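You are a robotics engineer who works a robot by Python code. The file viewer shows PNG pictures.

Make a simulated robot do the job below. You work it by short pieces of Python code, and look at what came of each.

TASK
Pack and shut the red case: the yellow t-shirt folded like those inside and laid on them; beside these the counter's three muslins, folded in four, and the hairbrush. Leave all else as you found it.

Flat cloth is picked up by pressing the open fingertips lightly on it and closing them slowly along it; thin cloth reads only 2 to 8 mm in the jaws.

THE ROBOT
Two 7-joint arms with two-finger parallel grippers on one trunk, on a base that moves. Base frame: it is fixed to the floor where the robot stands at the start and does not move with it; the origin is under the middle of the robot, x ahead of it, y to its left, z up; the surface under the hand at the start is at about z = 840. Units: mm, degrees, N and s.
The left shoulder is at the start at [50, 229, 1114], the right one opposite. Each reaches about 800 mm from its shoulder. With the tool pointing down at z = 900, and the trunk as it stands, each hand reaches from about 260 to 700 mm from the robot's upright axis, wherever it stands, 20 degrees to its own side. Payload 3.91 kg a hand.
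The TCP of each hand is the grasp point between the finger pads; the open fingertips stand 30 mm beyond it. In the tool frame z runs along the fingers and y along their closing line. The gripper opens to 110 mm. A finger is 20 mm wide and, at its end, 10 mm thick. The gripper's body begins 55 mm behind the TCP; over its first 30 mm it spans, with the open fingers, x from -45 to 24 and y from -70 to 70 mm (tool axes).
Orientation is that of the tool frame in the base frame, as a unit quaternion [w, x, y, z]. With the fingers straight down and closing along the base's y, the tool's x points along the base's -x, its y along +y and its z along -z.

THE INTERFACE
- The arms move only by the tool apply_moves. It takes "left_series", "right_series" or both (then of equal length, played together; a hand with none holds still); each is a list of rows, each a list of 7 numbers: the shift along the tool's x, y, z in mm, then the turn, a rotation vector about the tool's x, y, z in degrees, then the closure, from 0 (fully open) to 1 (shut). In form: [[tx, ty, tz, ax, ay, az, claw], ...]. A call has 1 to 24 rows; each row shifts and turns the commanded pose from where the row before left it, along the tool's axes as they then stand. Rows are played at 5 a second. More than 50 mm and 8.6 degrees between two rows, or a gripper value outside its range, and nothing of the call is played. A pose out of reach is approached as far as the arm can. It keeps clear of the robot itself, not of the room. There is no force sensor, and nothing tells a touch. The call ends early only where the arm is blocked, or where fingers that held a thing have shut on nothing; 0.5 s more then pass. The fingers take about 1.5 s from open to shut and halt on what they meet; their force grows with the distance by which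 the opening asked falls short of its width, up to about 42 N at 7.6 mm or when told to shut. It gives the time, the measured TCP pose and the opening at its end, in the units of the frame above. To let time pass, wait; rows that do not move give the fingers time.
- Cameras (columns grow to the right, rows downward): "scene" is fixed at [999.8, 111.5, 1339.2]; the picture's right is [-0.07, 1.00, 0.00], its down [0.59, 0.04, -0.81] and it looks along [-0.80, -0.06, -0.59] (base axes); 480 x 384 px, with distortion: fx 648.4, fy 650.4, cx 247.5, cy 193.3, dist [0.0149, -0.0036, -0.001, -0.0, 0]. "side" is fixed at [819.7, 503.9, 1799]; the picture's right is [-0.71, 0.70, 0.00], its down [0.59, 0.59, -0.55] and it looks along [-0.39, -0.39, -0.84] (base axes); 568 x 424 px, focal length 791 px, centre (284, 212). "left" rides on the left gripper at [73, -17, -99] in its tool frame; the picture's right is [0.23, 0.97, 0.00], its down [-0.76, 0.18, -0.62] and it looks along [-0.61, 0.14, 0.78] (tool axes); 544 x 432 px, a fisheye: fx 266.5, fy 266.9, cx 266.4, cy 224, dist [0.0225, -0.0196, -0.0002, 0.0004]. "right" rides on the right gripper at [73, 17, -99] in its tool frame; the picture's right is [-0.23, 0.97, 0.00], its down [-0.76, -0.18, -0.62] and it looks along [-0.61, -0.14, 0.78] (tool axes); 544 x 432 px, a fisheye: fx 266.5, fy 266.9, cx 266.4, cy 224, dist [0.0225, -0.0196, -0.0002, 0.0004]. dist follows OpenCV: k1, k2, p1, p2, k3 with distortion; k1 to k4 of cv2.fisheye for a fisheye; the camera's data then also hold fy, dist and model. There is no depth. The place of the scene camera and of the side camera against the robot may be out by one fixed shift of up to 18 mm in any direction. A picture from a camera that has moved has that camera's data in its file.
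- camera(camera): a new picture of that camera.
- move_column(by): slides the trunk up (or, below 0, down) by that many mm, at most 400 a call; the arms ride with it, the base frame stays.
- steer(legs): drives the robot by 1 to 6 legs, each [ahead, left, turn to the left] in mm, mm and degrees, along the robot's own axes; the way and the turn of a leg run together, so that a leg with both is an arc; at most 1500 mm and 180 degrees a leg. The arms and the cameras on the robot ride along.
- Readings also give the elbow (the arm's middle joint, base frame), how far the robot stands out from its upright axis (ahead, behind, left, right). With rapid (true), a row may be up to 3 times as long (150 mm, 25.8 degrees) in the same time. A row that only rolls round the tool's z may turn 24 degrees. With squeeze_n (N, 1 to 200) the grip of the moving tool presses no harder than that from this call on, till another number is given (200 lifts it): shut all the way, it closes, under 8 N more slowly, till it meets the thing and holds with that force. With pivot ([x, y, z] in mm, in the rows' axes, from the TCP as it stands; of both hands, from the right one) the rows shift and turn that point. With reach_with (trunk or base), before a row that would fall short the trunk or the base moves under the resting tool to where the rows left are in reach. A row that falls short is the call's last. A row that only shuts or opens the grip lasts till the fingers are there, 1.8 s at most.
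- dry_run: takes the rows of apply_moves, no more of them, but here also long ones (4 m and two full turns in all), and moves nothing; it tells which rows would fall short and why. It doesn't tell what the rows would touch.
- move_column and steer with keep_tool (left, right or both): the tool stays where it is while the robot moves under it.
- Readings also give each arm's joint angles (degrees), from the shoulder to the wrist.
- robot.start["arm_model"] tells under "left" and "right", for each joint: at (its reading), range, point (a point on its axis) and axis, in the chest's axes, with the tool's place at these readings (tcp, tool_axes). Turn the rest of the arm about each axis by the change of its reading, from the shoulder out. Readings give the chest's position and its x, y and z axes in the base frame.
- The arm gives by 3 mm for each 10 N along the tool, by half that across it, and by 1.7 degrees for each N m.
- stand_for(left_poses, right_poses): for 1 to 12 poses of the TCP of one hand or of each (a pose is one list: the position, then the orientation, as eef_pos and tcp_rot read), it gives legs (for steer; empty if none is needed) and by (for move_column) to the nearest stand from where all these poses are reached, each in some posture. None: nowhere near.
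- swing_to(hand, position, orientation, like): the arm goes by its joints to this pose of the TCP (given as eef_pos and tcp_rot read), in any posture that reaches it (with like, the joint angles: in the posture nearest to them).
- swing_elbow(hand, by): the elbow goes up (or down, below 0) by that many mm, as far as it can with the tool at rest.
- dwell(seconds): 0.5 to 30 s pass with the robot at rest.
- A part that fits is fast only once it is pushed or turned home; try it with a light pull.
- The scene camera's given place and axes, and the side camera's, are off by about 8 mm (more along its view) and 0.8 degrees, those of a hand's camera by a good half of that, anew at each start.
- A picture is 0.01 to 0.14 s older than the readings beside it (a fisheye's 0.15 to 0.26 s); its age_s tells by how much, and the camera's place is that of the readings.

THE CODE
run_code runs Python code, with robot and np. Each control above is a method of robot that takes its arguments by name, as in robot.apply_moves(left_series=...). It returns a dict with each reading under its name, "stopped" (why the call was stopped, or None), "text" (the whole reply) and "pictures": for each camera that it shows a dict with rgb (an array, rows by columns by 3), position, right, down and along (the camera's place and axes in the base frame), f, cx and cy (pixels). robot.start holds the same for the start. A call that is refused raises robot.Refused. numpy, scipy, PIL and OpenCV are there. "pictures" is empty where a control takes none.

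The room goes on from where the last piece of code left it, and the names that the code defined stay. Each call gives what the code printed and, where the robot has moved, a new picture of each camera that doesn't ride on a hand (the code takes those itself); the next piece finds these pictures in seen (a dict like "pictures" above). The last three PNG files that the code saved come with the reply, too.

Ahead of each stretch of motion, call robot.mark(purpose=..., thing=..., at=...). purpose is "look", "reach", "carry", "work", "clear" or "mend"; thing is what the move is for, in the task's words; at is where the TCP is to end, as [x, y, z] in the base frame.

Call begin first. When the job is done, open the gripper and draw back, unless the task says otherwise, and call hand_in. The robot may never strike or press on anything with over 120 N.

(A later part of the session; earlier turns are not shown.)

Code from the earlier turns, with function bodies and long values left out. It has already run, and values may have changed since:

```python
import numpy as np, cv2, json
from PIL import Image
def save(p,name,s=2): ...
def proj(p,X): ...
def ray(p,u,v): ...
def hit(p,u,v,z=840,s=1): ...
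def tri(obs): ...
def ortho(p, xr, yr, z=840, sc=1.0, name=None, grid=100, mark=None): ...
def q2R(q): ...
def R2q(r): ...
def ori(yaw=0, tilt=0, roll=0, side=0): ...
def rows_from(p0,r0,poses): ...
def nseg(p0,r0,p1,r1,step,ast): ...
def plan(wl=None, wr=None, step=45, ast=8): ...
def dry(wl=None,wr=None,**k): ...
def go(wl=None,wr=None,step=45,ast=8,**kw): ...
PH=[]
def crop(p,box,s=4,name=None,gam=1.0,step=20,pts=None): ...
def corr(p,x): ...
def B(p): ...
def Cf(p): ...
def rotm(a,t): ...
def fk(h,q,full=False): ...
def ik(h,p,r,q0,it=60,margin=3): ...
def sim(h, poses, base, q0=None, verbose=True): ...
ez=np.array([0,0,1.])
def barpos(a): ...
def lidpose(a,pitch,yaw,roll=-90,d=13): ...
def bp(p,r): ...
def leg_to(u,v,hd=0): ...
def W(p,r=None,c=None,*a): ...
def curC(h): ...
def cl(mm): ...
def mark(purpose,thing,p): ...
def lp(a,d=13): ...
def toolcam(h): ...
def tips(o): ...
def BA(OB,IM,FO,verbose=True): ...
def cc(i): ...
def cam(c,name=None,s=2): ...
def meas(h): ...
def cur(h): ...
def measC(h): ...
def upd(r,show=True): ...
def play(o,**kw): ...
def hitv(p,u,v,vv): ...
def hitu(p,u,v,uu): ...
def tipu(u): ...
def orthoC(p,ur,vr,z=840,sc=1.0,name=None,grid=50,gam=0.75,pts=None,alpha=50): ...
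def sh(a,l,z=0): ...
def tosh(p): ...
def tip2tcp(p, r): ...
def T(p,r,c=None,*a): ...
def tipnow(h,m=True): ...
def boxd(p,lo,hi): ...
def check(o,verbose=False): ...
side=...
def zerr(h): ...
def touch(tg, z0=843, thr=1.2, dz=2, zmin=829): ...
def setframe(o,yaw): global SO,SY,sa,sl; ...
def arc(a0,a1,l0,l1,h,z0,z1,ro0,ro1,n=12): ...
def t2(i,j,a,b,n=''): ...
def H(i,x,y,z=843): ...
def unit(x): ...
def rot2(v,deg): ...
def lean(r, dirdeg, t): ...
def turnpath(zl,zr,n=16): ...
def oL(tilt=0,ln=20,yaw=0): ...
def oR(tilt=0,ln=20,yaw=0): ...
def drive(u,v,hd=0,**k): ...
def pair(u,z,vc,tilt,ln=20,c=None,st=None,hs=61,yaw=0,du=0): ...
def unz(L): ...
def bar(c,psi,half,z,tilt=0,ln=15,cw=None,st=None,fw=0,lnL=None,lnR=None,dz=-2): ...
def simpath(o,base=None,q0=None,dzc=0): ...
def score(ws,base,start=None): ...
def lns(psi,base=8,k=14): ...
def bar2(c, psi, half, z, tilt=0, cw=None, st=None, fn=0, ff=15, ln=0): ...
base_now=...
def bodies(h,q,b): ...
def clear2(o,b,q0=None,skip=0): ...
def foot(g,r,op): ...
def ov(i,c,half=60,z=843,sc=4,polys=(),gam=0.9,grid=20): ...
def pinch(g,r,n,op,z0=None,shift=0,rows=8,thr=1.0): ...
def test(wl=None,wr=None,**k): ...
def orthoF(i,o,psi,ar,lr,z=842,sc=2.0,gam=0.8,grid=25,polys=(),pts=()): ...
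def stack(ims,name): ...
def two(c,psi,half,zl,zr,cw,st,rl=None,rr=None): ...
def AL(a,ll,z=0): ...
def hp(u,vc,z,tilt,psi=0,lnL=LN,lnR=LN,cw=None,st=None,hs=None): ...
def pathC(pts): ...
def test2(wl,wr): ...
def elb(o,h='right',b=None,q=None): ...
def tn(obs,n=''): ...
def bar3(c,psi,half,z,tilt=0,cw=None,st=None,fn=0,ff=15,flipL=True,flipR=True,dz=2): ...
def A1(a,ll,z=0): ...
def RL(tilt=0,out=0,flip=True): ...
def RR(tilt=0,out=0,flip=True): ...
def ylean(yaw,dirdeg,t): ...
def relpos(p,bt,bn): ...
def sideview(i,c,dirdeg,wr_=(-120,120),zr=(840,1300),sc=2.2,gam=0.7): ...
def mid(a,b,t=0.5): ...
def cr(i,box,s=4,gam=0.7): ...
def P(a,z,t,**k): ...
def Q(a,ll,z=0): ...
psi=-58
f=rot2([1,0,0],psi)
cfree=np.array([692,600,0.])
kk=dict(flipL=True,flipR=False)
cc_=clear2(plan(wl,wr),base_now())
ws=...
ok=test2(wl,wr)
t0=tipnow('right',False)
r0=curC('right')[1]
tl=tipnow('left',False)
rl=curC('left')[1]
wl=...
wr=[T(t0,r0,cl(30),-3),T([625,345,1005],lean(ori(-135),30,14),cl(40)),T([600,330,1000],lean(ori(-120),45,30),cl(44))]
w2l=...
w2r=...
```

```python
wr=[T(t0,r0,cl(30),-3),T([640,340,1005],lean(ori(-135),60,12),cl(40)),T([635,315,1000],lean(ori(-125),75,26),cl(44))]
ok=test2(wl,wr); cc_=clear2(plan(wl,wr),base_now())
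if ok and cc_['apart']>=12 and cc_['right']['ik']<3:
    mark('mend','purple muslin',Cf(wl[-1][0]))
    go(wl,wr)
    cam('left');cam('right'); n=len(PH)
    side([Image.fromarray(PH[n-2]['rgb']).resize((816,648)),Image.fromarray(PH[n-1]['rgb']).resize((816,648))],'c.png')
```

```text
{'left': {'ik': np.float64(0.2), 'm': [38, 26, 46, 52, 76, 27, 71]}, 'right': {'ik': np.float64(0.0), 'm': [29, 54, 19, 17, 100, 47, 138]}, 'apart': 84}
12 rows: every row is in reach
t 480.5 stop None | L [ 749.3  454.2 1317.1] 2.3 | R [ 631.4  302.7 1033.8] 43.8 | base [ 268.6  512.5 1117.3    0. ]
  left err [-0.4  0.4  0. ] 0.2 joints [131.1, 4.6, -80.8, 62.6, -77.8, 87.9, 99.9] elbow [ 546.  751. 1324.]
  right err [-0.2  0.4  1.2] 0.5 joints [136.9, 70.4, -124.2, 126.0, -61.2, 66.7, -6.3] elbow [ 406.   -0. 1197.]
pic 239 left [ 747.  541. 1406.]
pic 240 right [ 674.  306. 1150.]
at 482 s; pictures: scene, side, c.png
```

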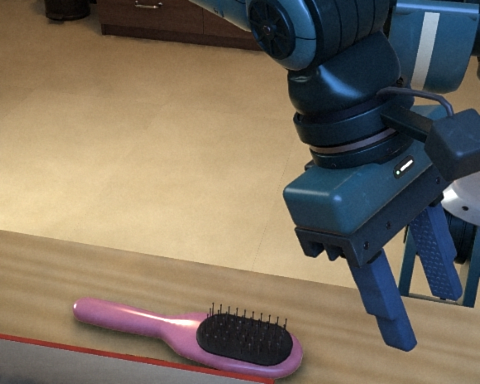

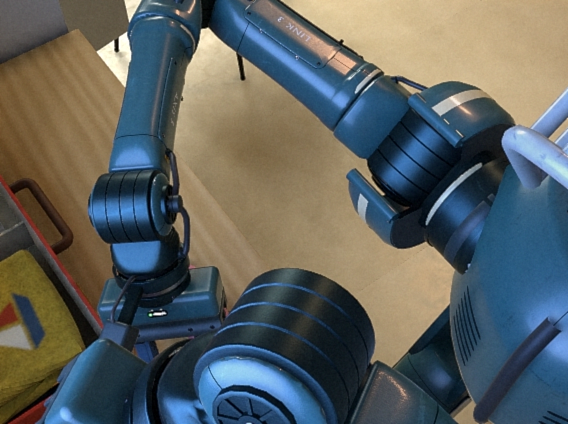

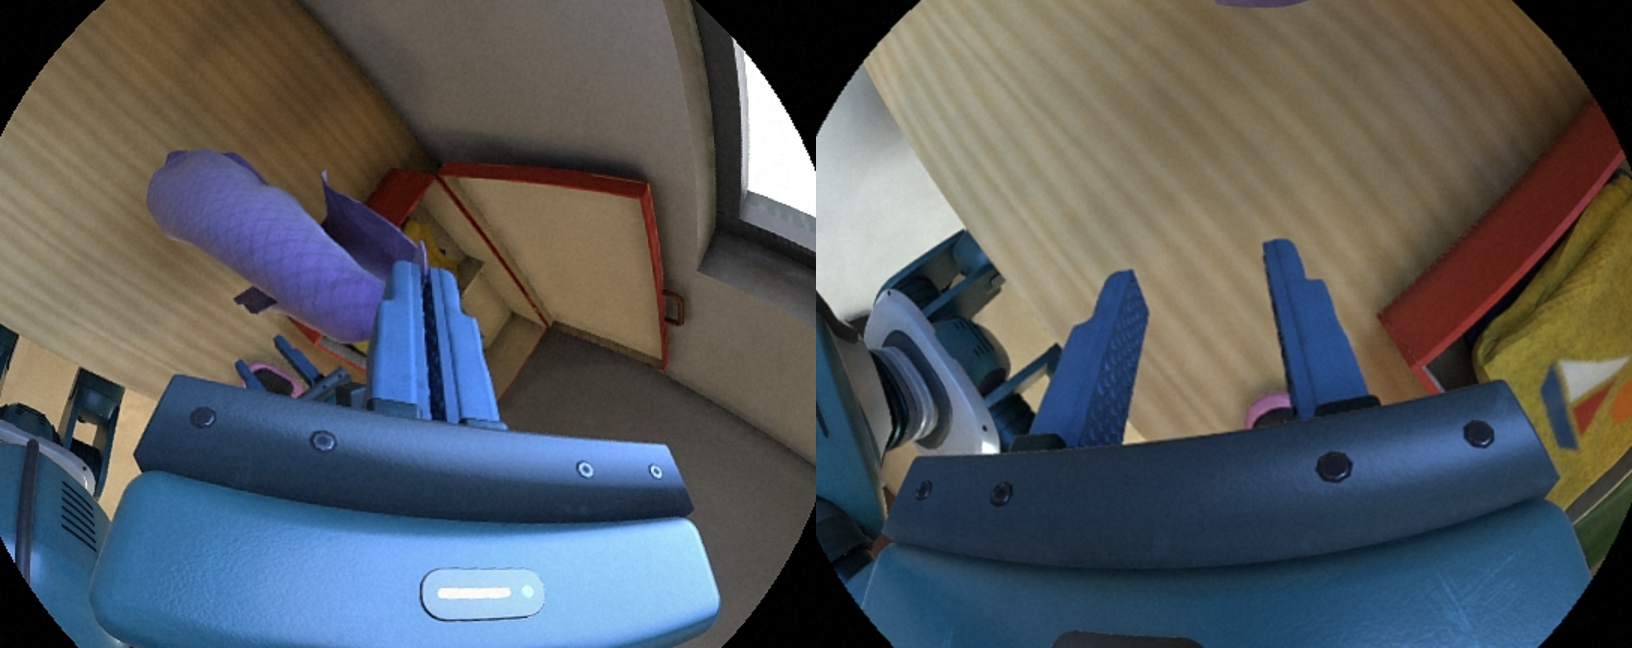

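```python
w2l=[T([770,470,1240],lean(ori(215),-28,33),1.0,25),T([798,650,1060],lean(ori(215),-10,20),1.0,30),T([826,835,880],lean(ori(215),10,14),1.0,30)]
w2r=[T([632,320,1000],lean(ori(-126),75,25),cl(44)),T([615,400,990],lean(ori(-135),70,15),cl(44)),T([620,530,975],lean(ori(-145),55,6),cl(44))]
ok=test2(w2l,w2r); cc_=clear2(plan(w2l,w2r),base_now())
if ok and cc_['apart']>=12 and cc_['right']['ik']<3:
    mark('mend','purple muslin',Cf(w2l[-1][0]))
    go(w2l,w2r)
    cam('left');cam('right'); n=len(PH)
    side([Image.fromarray(PH[n-2]['rgb']).resize((816,648)),Image.fromarray(PH[n-1]['rgb']).resize((816,648))],'c.png')
    orthoC(cc(n-1),(520,1000),(380,880),z=845,sc=1.8,gam=0.6,name='a.png')
```

```text
{'left': {'ik': np.float64(0.0), 'm': [39, 30, 42, 46, 68, 27, 69]}, 'right': {'ik': np.float64(0.3), 'm': [32, 33, 22, 14, 100, 48, 123]}, 'apart': 165}
21 rows: every row is in reach
t 489.5 stop None | L [818.2 832.8 911. ] 2.3 | R [ 616.8  527.8 1006.9] 43.8 | base [ 268.5  512.4 1117.9    0. ]
  left err [-0.7 -1.  -1.3] 0.1 joints [98.2, 52.1, -105.9, 88.3, -95.1, 71.0, 72.5] elbow [ 518.  978. 1142.]
  right err [-1.4  0.3  0.7] 0.2 joints [131.6, 11.9, -115.9, 111.9, -57.7, 59.3, 48.8] elbow [ 551.  241. 1315.]
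pic 241 left [ 844.  884. 1021.]
pic 242 right [ 680.  548. 1112.]
at 490 s; pictures: scene, side, c.png, a.png
```

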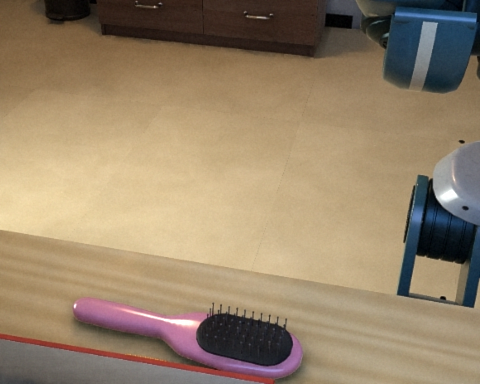

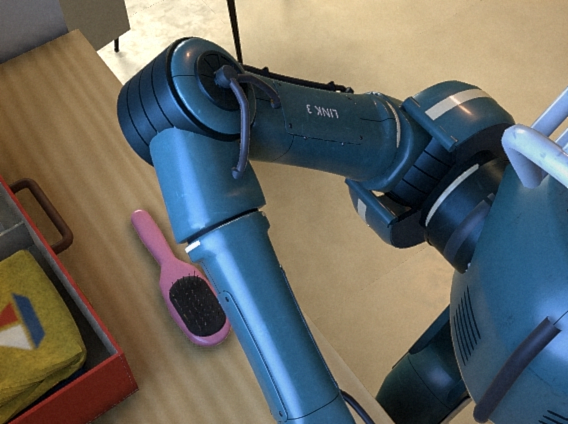

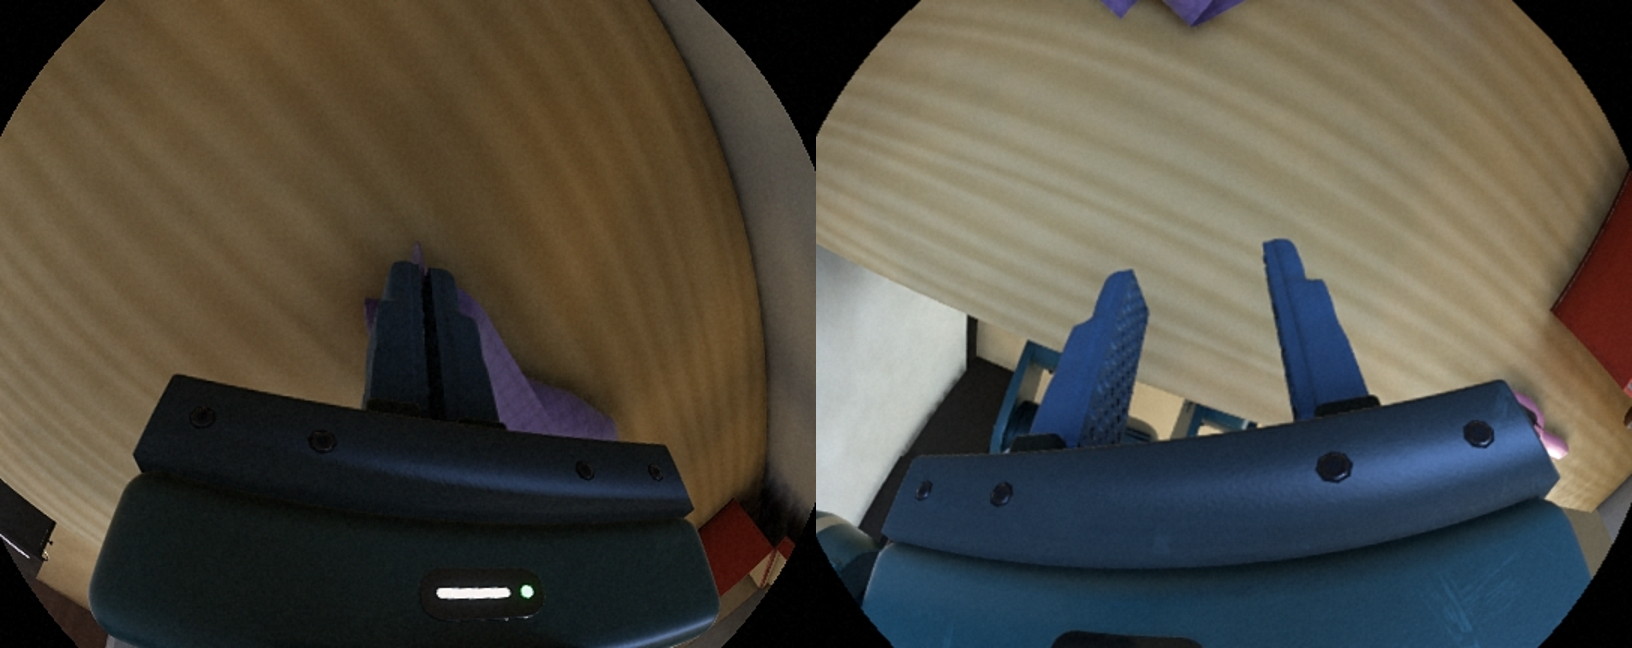

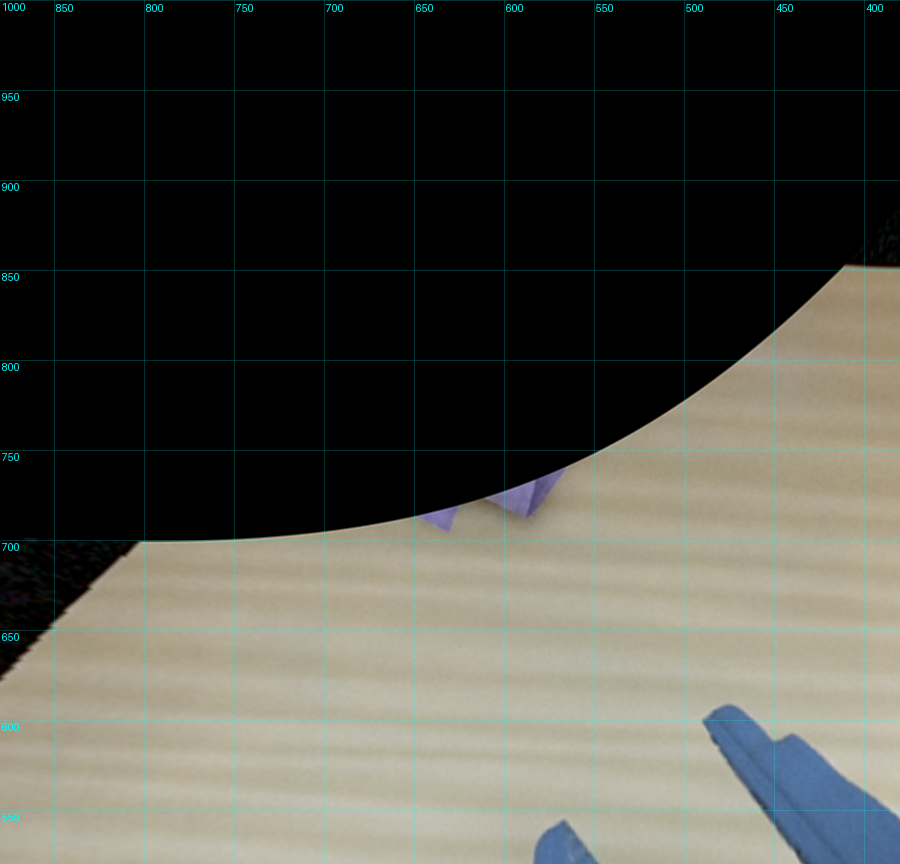

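```python
wr=[T([745,575,965],lean(ori(-150),15,10),cl(44))]
ok=test2(None,wr) if False else test(None,wr)
print(clear2(plan([T(tipnow('left',False),curC('left')[1],1.0)],wr),base_now()))
if ok:
    mark('mend','purple muslin',[745,575,995])
    go(None,wr)
    cam('right'); n=len(PH)
    Image.fromarray(PH[n-1]['rgb']).resize((1088,864)).save('c.png')
    orthoC(cc(n-1),(620,960),(420,860),z=845,sc=2.4,gam=0.6,name='a.png')
```

```text
right ik 0.0 case 247 (row 0) lid 325 wall/counter 200 q [ 123.   -1. -119.   82.  -60.   64.   41.]
hands apart 135 (row 2)
3 rows: every row is in reach
{'left': {'ik': np.float64(0.1), 'm': [71, 76, 41, 55, 68, 43, 99]}, 'right': {'ik': np.float64(0.0), 'm': [41, 21, 27, 41, 104, 51, 125]}, 'apart': 136}
t 490.6 stop None | L [818.1 832.7 911. ] 2.3 | R [738.5 574.2 997.5] 43.8 | base [ 268.5  512.5 1117.2    0. ]
  right err [-1.4  0.5  0.8] 0.4 joints [122.9, -0.9, -119.8, 82.2, -59.2, 64.0, 40.2] elbow [ 582.  310. 1277.]
pic 243 right [ 793.  592. 1108.]
at 491 s; pictures: scene, side, c.png, a.png
```

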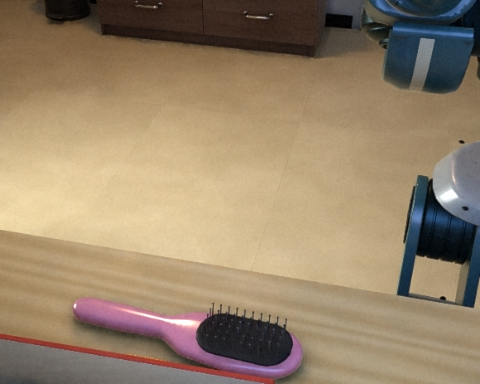

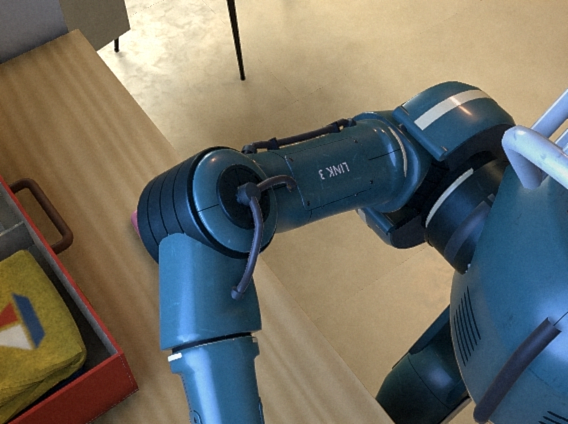

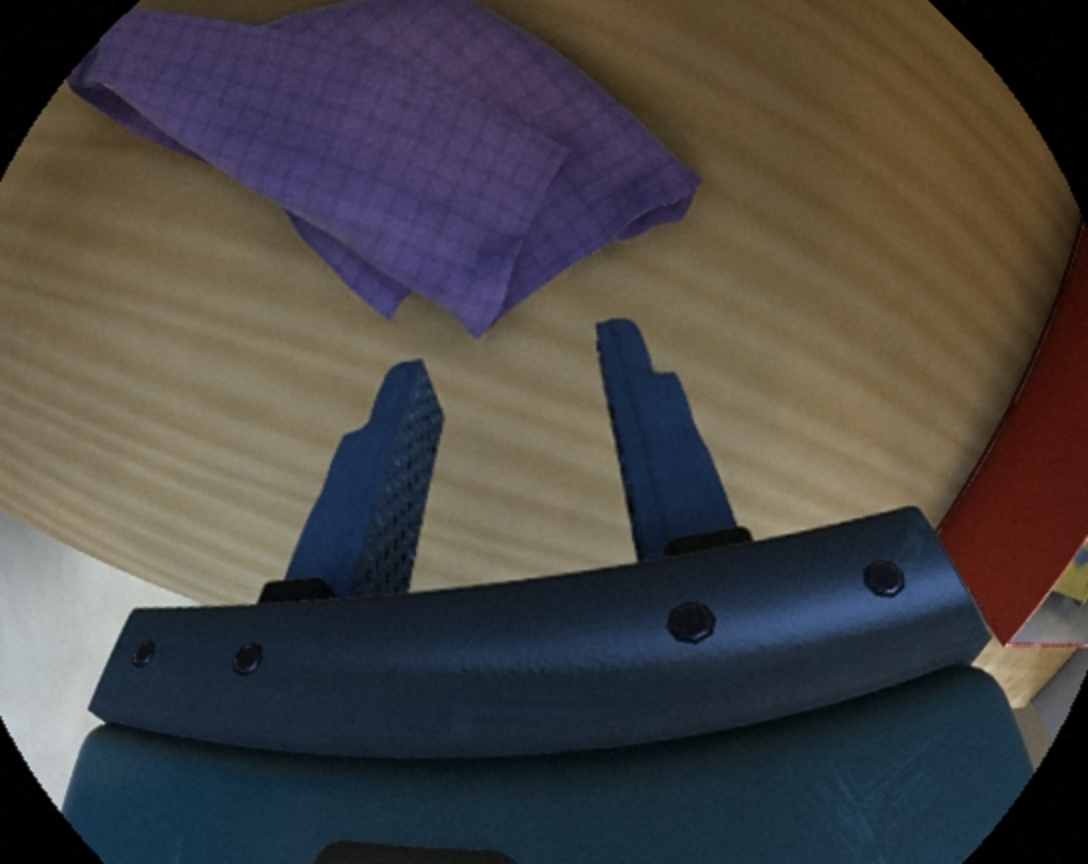

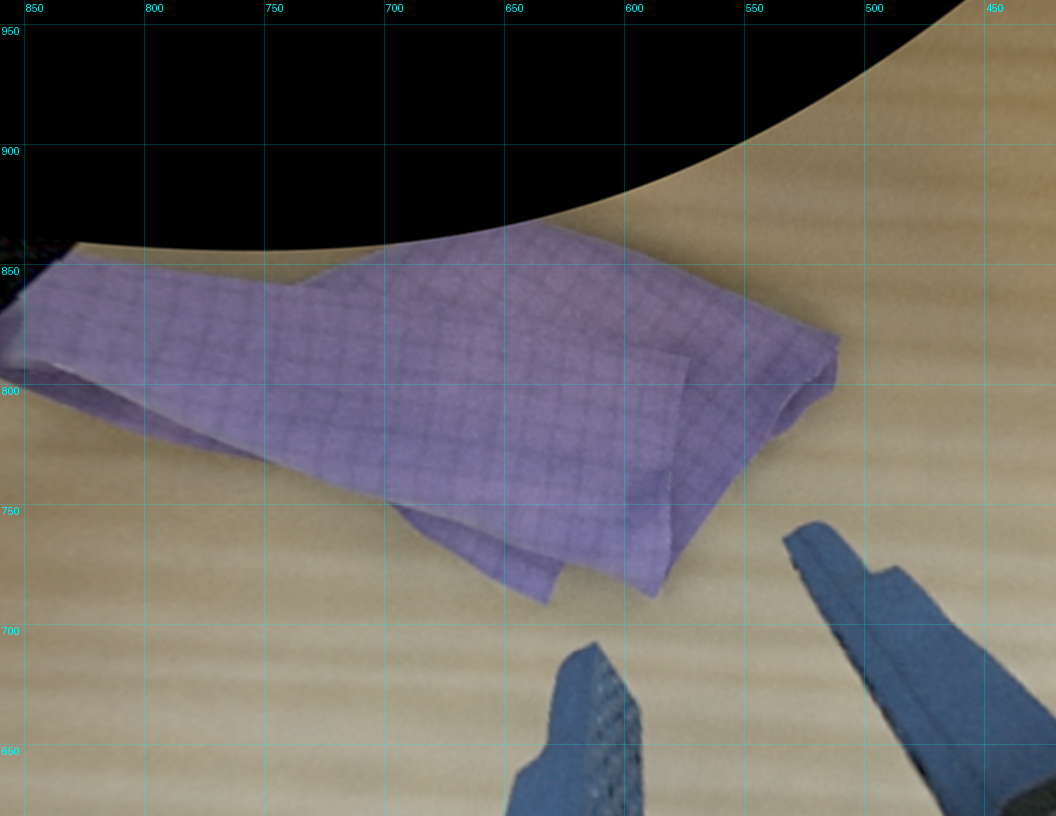

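```python
K1=np.array([709,632,0.]); eK=rot2([1,0,0],62); nK=rot2([1,0,0],-28); yK=-118
rK=lean(ori(yK),-28,10)
g0=K1+11*eK+12*nK
wr=[T(g0-8*nK+ez*880,rK,cl(14),30)]
if test(None,wr):
    mark('mend','purple muslin',g0+874*ez)
    go(None,wr)
    cam('right'); n=len(PH)
    side([ov(n-1,g0,60,sc=6,polys=foot(g0,ori(yK),3),gam=0.55,z=844),cr(n-1,(150,40,390,280),3,0.55)],'a.png')
```

```text
right ik 0.0 case 257 (row 4) lid 331 wall/counter 113 q [ 111.  -18. -121.   70.  -65.   68.   16.]
hands apart 44 (row 4)
5 rows: every row is in reach
t 492.2 stop None | L [818.1 832.6 911.1] 2.3 | R [712.7 642.2 911.9] 13.8 | base [ 268.5  512.4 1117.5    0. ]
  right err [-0.4 -0.1  0.6] 0.3 joints [109.4, -16.3, -118.3, 70.0, -69.1, 69.9, 17.0] elbow [ 595.  391. 1206.]
pic 244 right [ 746.  708. 1012.]
at 492 s; pictures: scene, side, a.png
```

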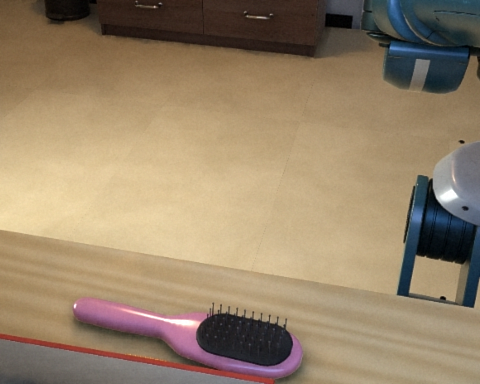

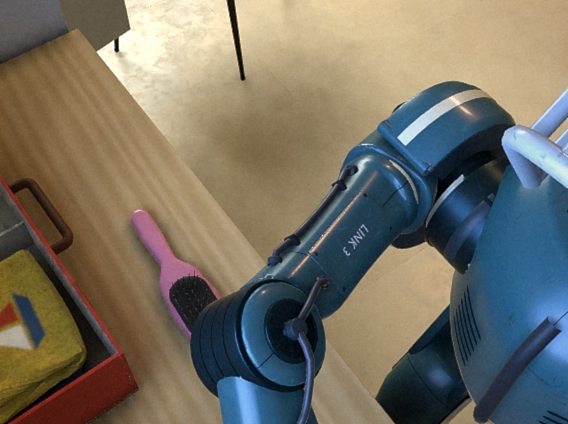

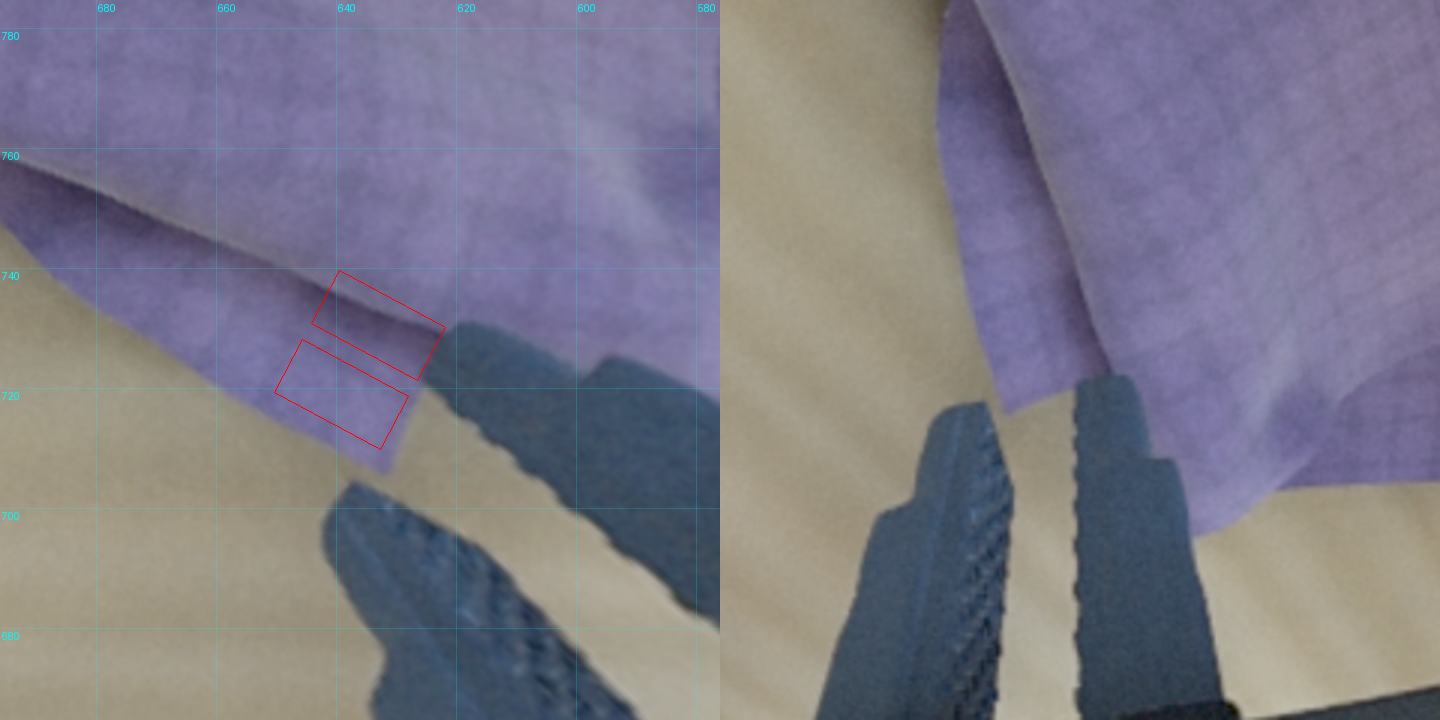

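```python
K1=np.array([706,631,0.]); rK=lean(ori(yK),-28,5); rK0=ori(yK)
g0=K1+12*eK+14*nK; gK=K1+12*eK+(12.5+23)*nK
wr=[T(g0-7*nK+ez*862,rK,cl(3),-3),T(g0-1*nK+ez*850,rK,cl(3),-2)]
print(test(None,wr+[T(gK+ez*844,rK0,cl(46))]))
go(None,wr)
z=touch({'right':(g0,rK,cl(3))},z0=842,thr=1.0)['right']
go(None,[T(gK+ez*(z+1.9),rK,cl(46),-8),T(gK+ez*(z-0.3),rK0,cl(46),-1)])
cam('right'); n=len(PH)
side([ov(n-1,gK,70,sc=5,polys=foot(gK,ori(yK),46),gam=0.55,z=844),cr(n-1,(140,40,380,280),3,0.55)],'a.png')
```

```text
right ik 0.1 case 205 (row 5) lid 326 wall/counter 89 q [ 100.  -13. -118.   60.  -66.   70.    5.]
hands apart 41 (row 3)
6 rows: every row is in reach
True
t 493.6 stop None | L [818.2 832.8 911.1] 2.3 | R [720.5 636.9 880.9] 3.4 | base [ 268.5  512.4 1117.5    0. ]
  right err [-0.3  0.2  0.1] 0.1 joints [103.8, -14.6, -118.8, 66.8, -68.4, 68.2, 12.6] elbow [ 605.  383. 1178.]
right cmd 842 give 1.7 tip [722.5 635.2 843.8] | 
t 496.3 stop None | L [817.9 832.5 911.4] 2.3 | R [742.5 625.2 874. ] 46.1 | base [ 268.5  512.4 1117.6    0. ]
  right err [-0.4  0.3  2.3] 0.4 joints [99.8, -12.4, -117.5, 60.7, -66.2, 69.8, 4.5] elbow [ 612.  371. 1159.]
pic 245 right [791. 682. 973.]
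at 496 s; pictures: scene, side, a.png
```

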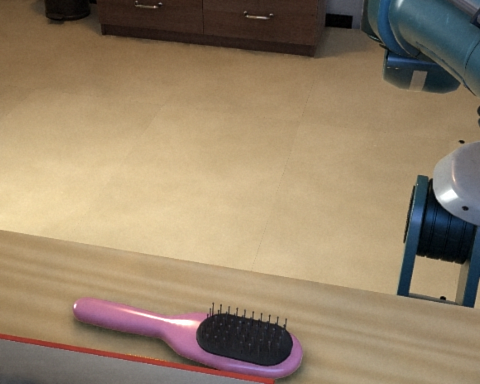

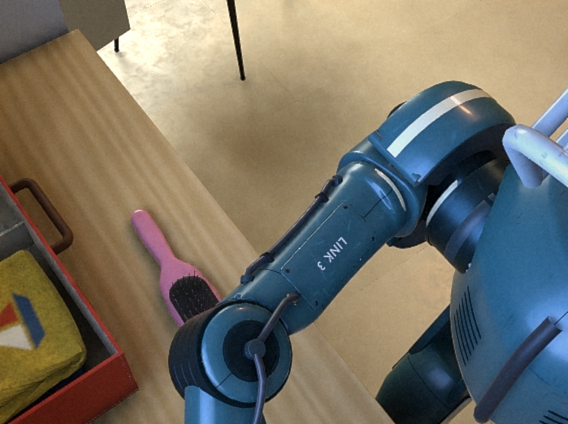

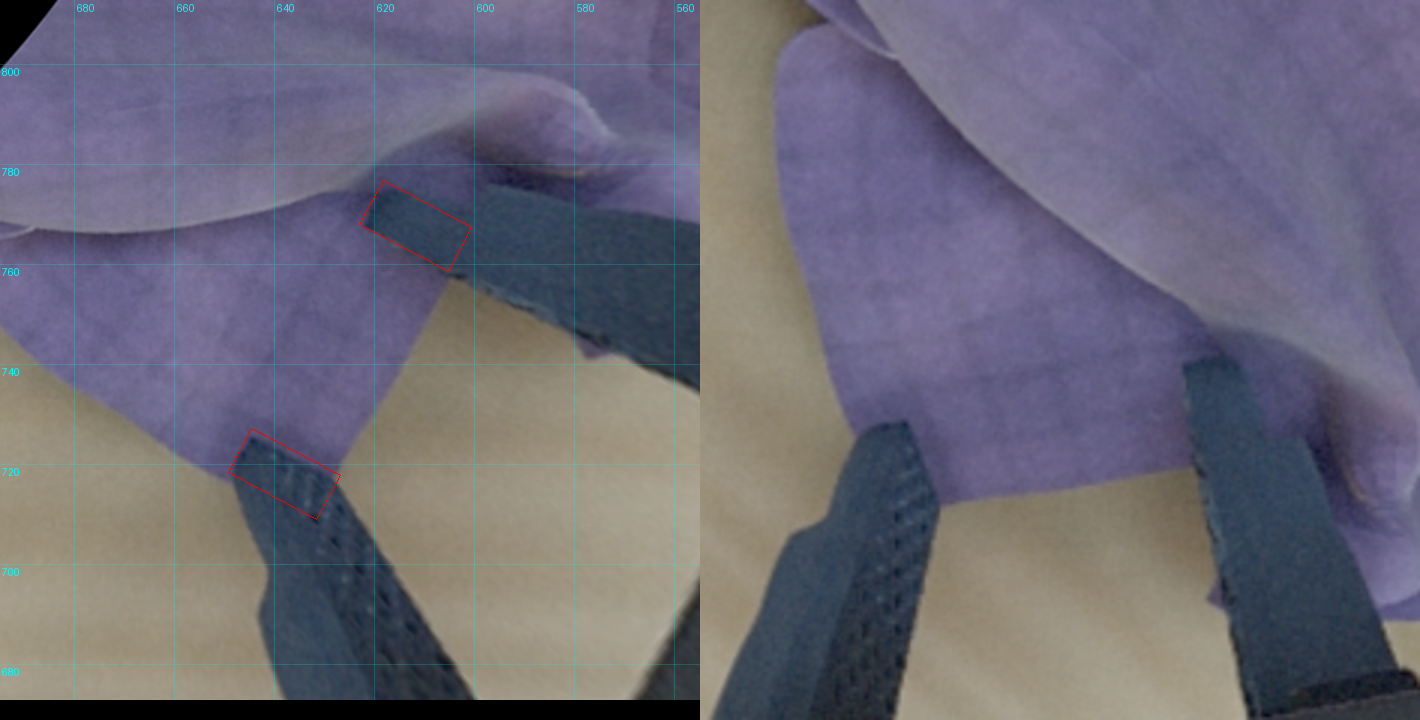

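```python
go(None,[T(gK-8*nK+ez*(z-0.3),rK0,1.0,-9)])
cam('right'); n=len(PH)
Image.fromarray(PH[n-1]['rgb']).resize((1088,864)).save('c.png'); print(tipnow('left'),tipnow('right'))
```

```text
t 500.8 stop None | L [818.  832.6 911.4] 2.3 | R [736.3 628.4 874. ] 2.0 | base [ 268.5  512.4 1117.5    0. ]
  right err [ 0.4 -0.3  2.3] 0.3 joints [100.0, -12.7, -117.3, 61.7, -66.3, 69.7, 5.7] elbow [ 612.  373. 1160.]
pic 246 right [785. 686. 973.]
[825.21296747 833.82566605 879.0672849 ] [736.41729575 628.3714936  843.95541812]
at 501 s; pictures: scene, side, c.png
```

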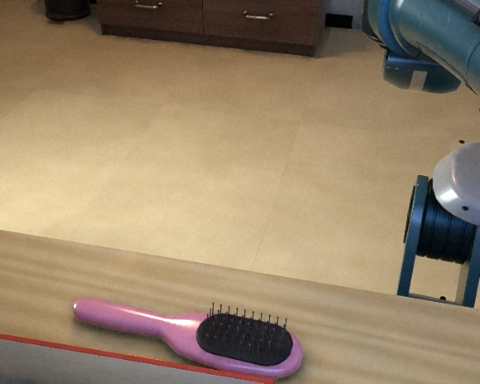

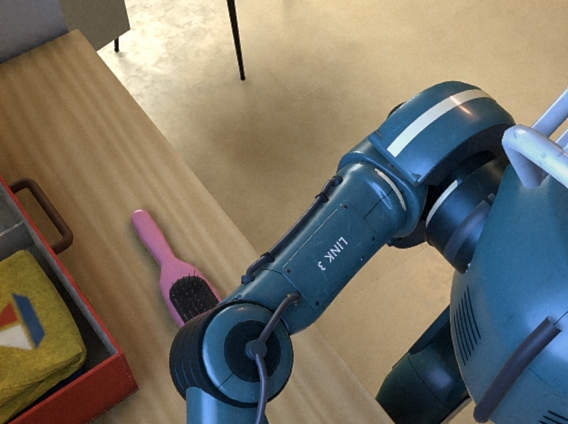

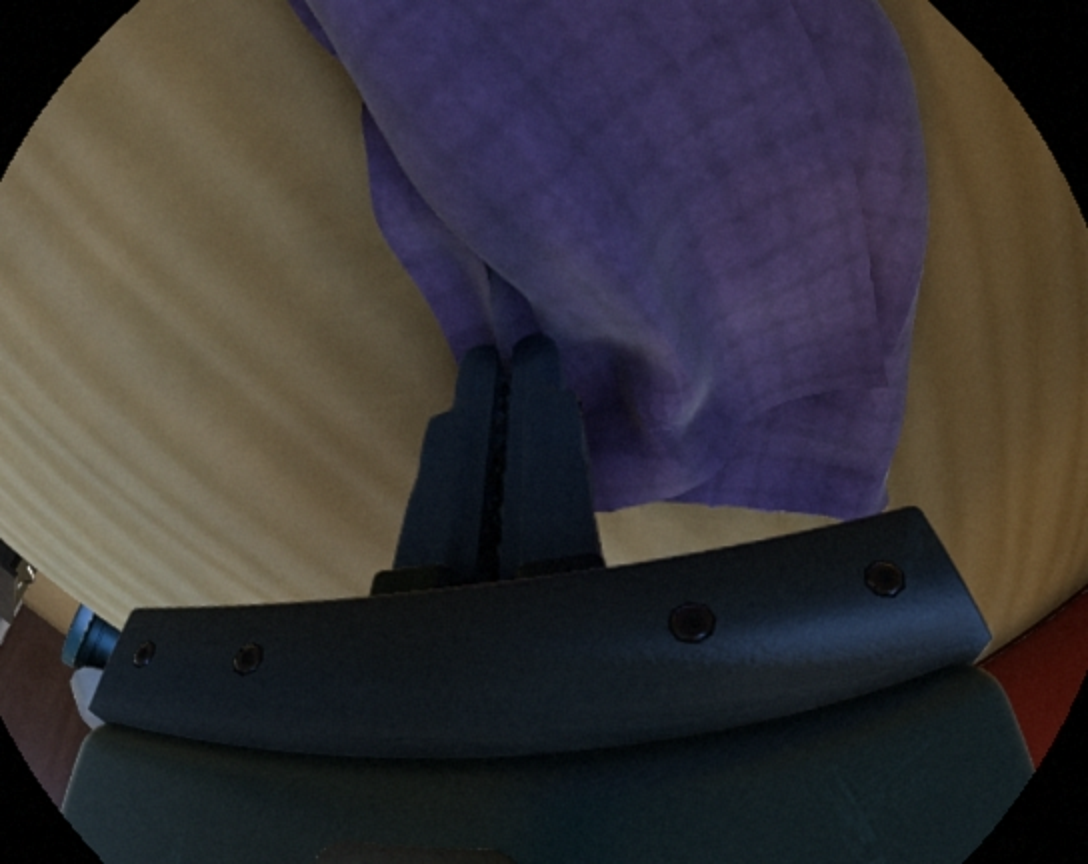

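```python
ws=[(T([820,825,915],lean(ori(222),10,14),1.0,25),T([708,602,890],lean(ori(-120),-28,2),1.0,25)),
    bar3((728,665),-38,133,1040,0,1.0,35,fn=6,ff=18,**kk),bar3(cfree-28*f,psi,137,1175,0,1.0,35,fn=10,ff=22,**kk)]
wl,wr=unz(ws)
ok=test2(wl,wr); cc_=clear2(plan(wl,wr),base_now())
if ok and cc_['apart']>=12:
    mark('work','purple muslin',Cf(wl[-1][0]))
    go(wl,wr)
    cam('left');cam('right'); n=len(PH)
    side([Image.fromarray(PH[n-2]['rgb']).resize((816,648)),Image.fromarray(PH[n-1]['rgb']).resize((816,648))],'c.png')
    side([Image.fromarray(PH[176]['rgb']),Image.fromarray(PH[177]['rgb'])],'b.png')
```

```text
{'left': {'ik': np.float64(0.2), 'm': [45, 58, 41, 51, 69, 16, 77]}, 'right': {'ik': np.float64(0.0), 'm': [20, 12, 30, 44, 97, 26, 119]}, 'apart': 57}
13 rows: every row is in reach
t 504.0 stop None | L [ 782.5  696.6 1207.5] 2.3 | R [ 554.1  551.9 1209.7] 2.0 | base [ 268.6  512.5 1117.5    0. ]
  left err [-0.   0.3 -0.4] 0.3 joints [124.8, 34.9, -91.5, 83.0, -79.4, 97.7, 80.8] elbow [ 533.  906. 1269.]
  right err [-1.2  0.7  0.6] 0.2 joints [149.6, 9.6, -96.0, 96.9, -42.1, 88.3, 51.7] elbow [ 475.  255. 1383.]
pic 247 left [ 797.  750. 1318.]
pic 248 right [ 605.  577. 1320.]
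at 505 s; pictures: scene, side, c.png, b.png
```

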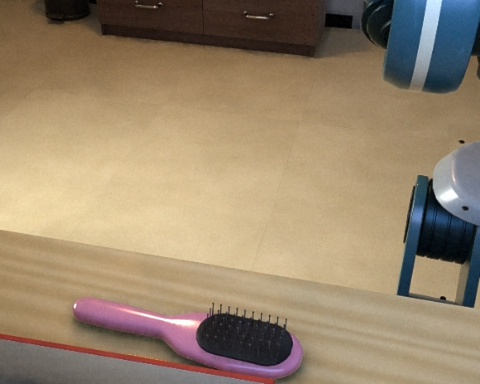

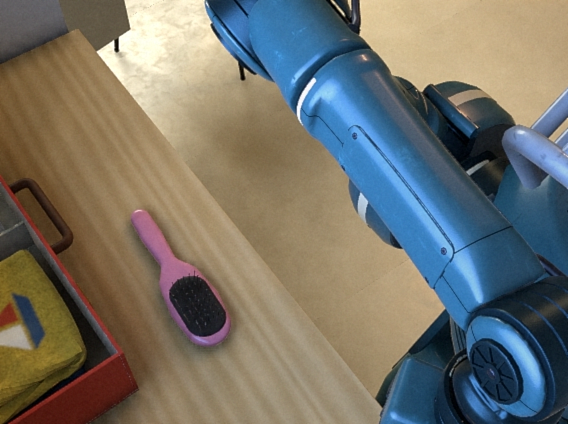

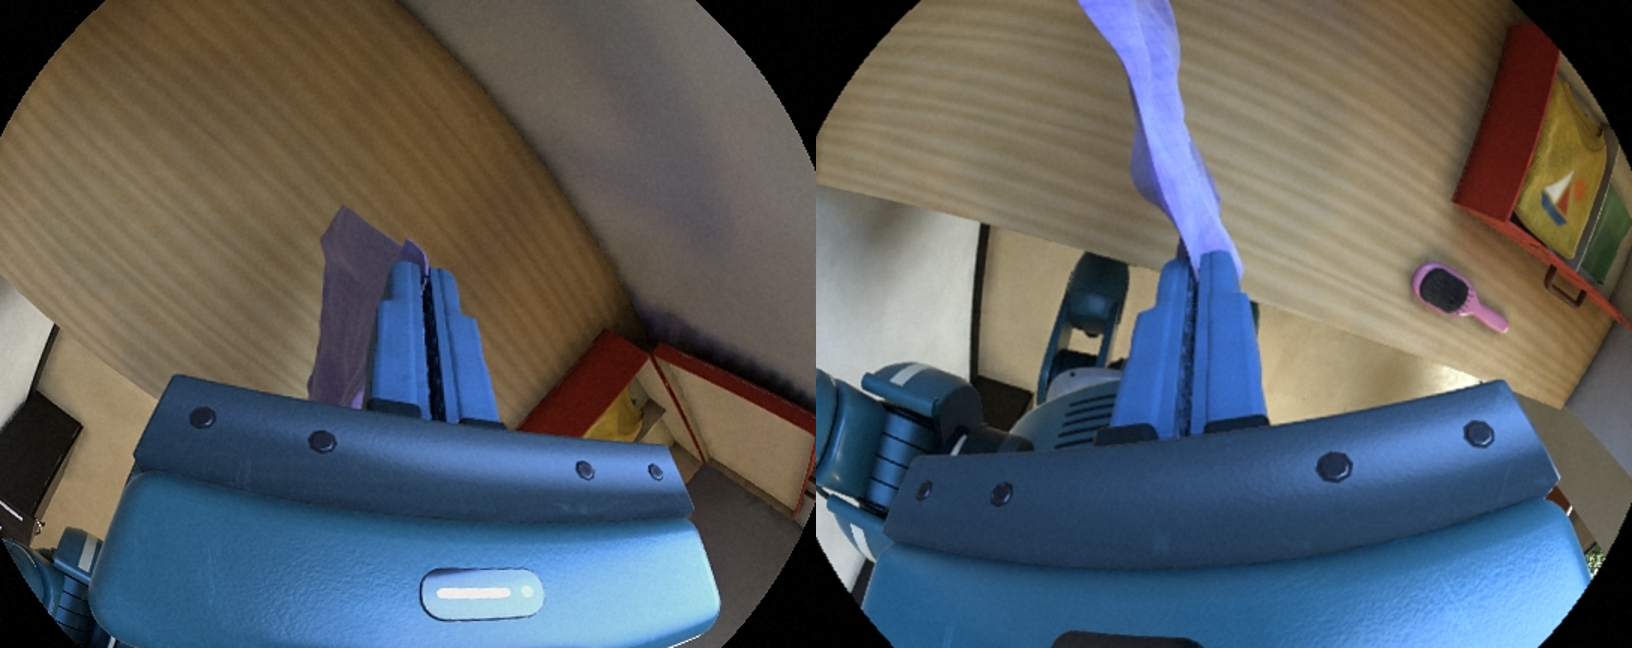

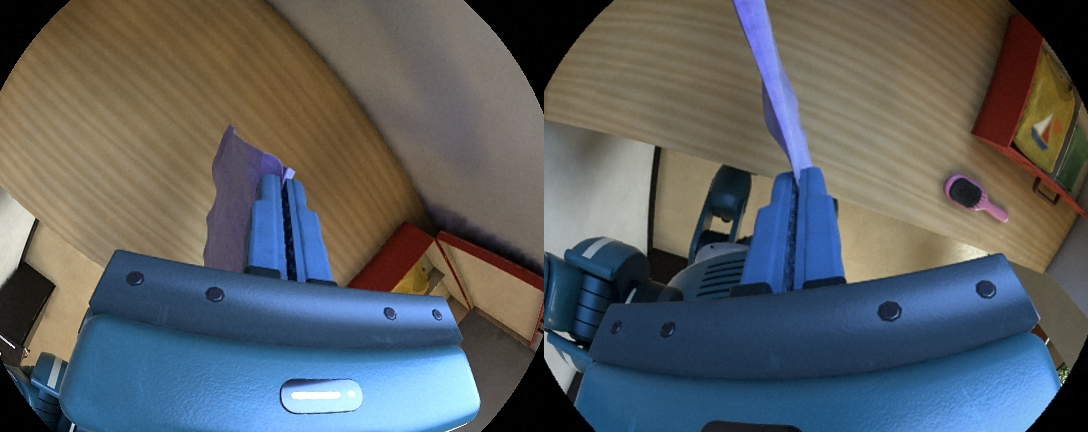

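```python
ws=[bar3(cfree-14*f,psi,140,1120,0,1.0,25,fn=8,ff=22,**kk),bar3(cfree+176*f,psi,141,960,0,1.0,26,fn=0,ff=18,**kk)]
wl,wr=unz(ws)
if test2(wl,wr):
    mark('work','purple muslin',Cf(wl[-1][0]))
    go(wl,wr)
    cam('left');cam('right'); n=len(PH)
    side([Image.fromarray(PH[n-2]['rgb']).resize((816,648)),Image.fromarray(PH[n-1]['rgb']).resize((816,648))],'c.png')
    stack([orthoF(j,cfree,psi,(-30,200),(-220,220),sc=2.2,gam=0.6) for j in (n-2,n-1)],'a.png')
    stack([orthoF(j,cfree,psi,(-30,200),(-220,220),sc=2.2,gam=0.6) for j in (178,179)],'b.png')
```

```text
{'left': {'ik': np.float64(0.0), 'm': [46, 25, 47, 48, 75, 19, 85]}, 'right': {'ik': np.float64(0.0), 'm': [21, 33, 25, 26, 97, 29, 117]}, 'apart': 106}
13 rows: every row is in reach
t 509.1 stop None | L [895.8 524.7 991.8] 2.3 | R [664.9 376.1 992.1] 2.0 | base [ 268.5  512.4 1117.5    0. ]
  left err [-0.5 -0.8 -0.9] 0.1 joints [99.9, 0.5, -98.6, 47.8, -89.1, 79.1, 79.7] elbow [ 621.  729. 1168.]
  right err [-0.1  0.1 -0.2] 0.3 joints [127.9, 36.0, -122.2, 115.3, -66.7, 70.7, 35.1] elbow [ 529.  118. 1269.]
pic 249 left [ 919.  578. 1102.]
pic 250 right [ 733.  401. 1093.]
at 510 s; pictures: scene, side, c.png, a.png, b.png
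```

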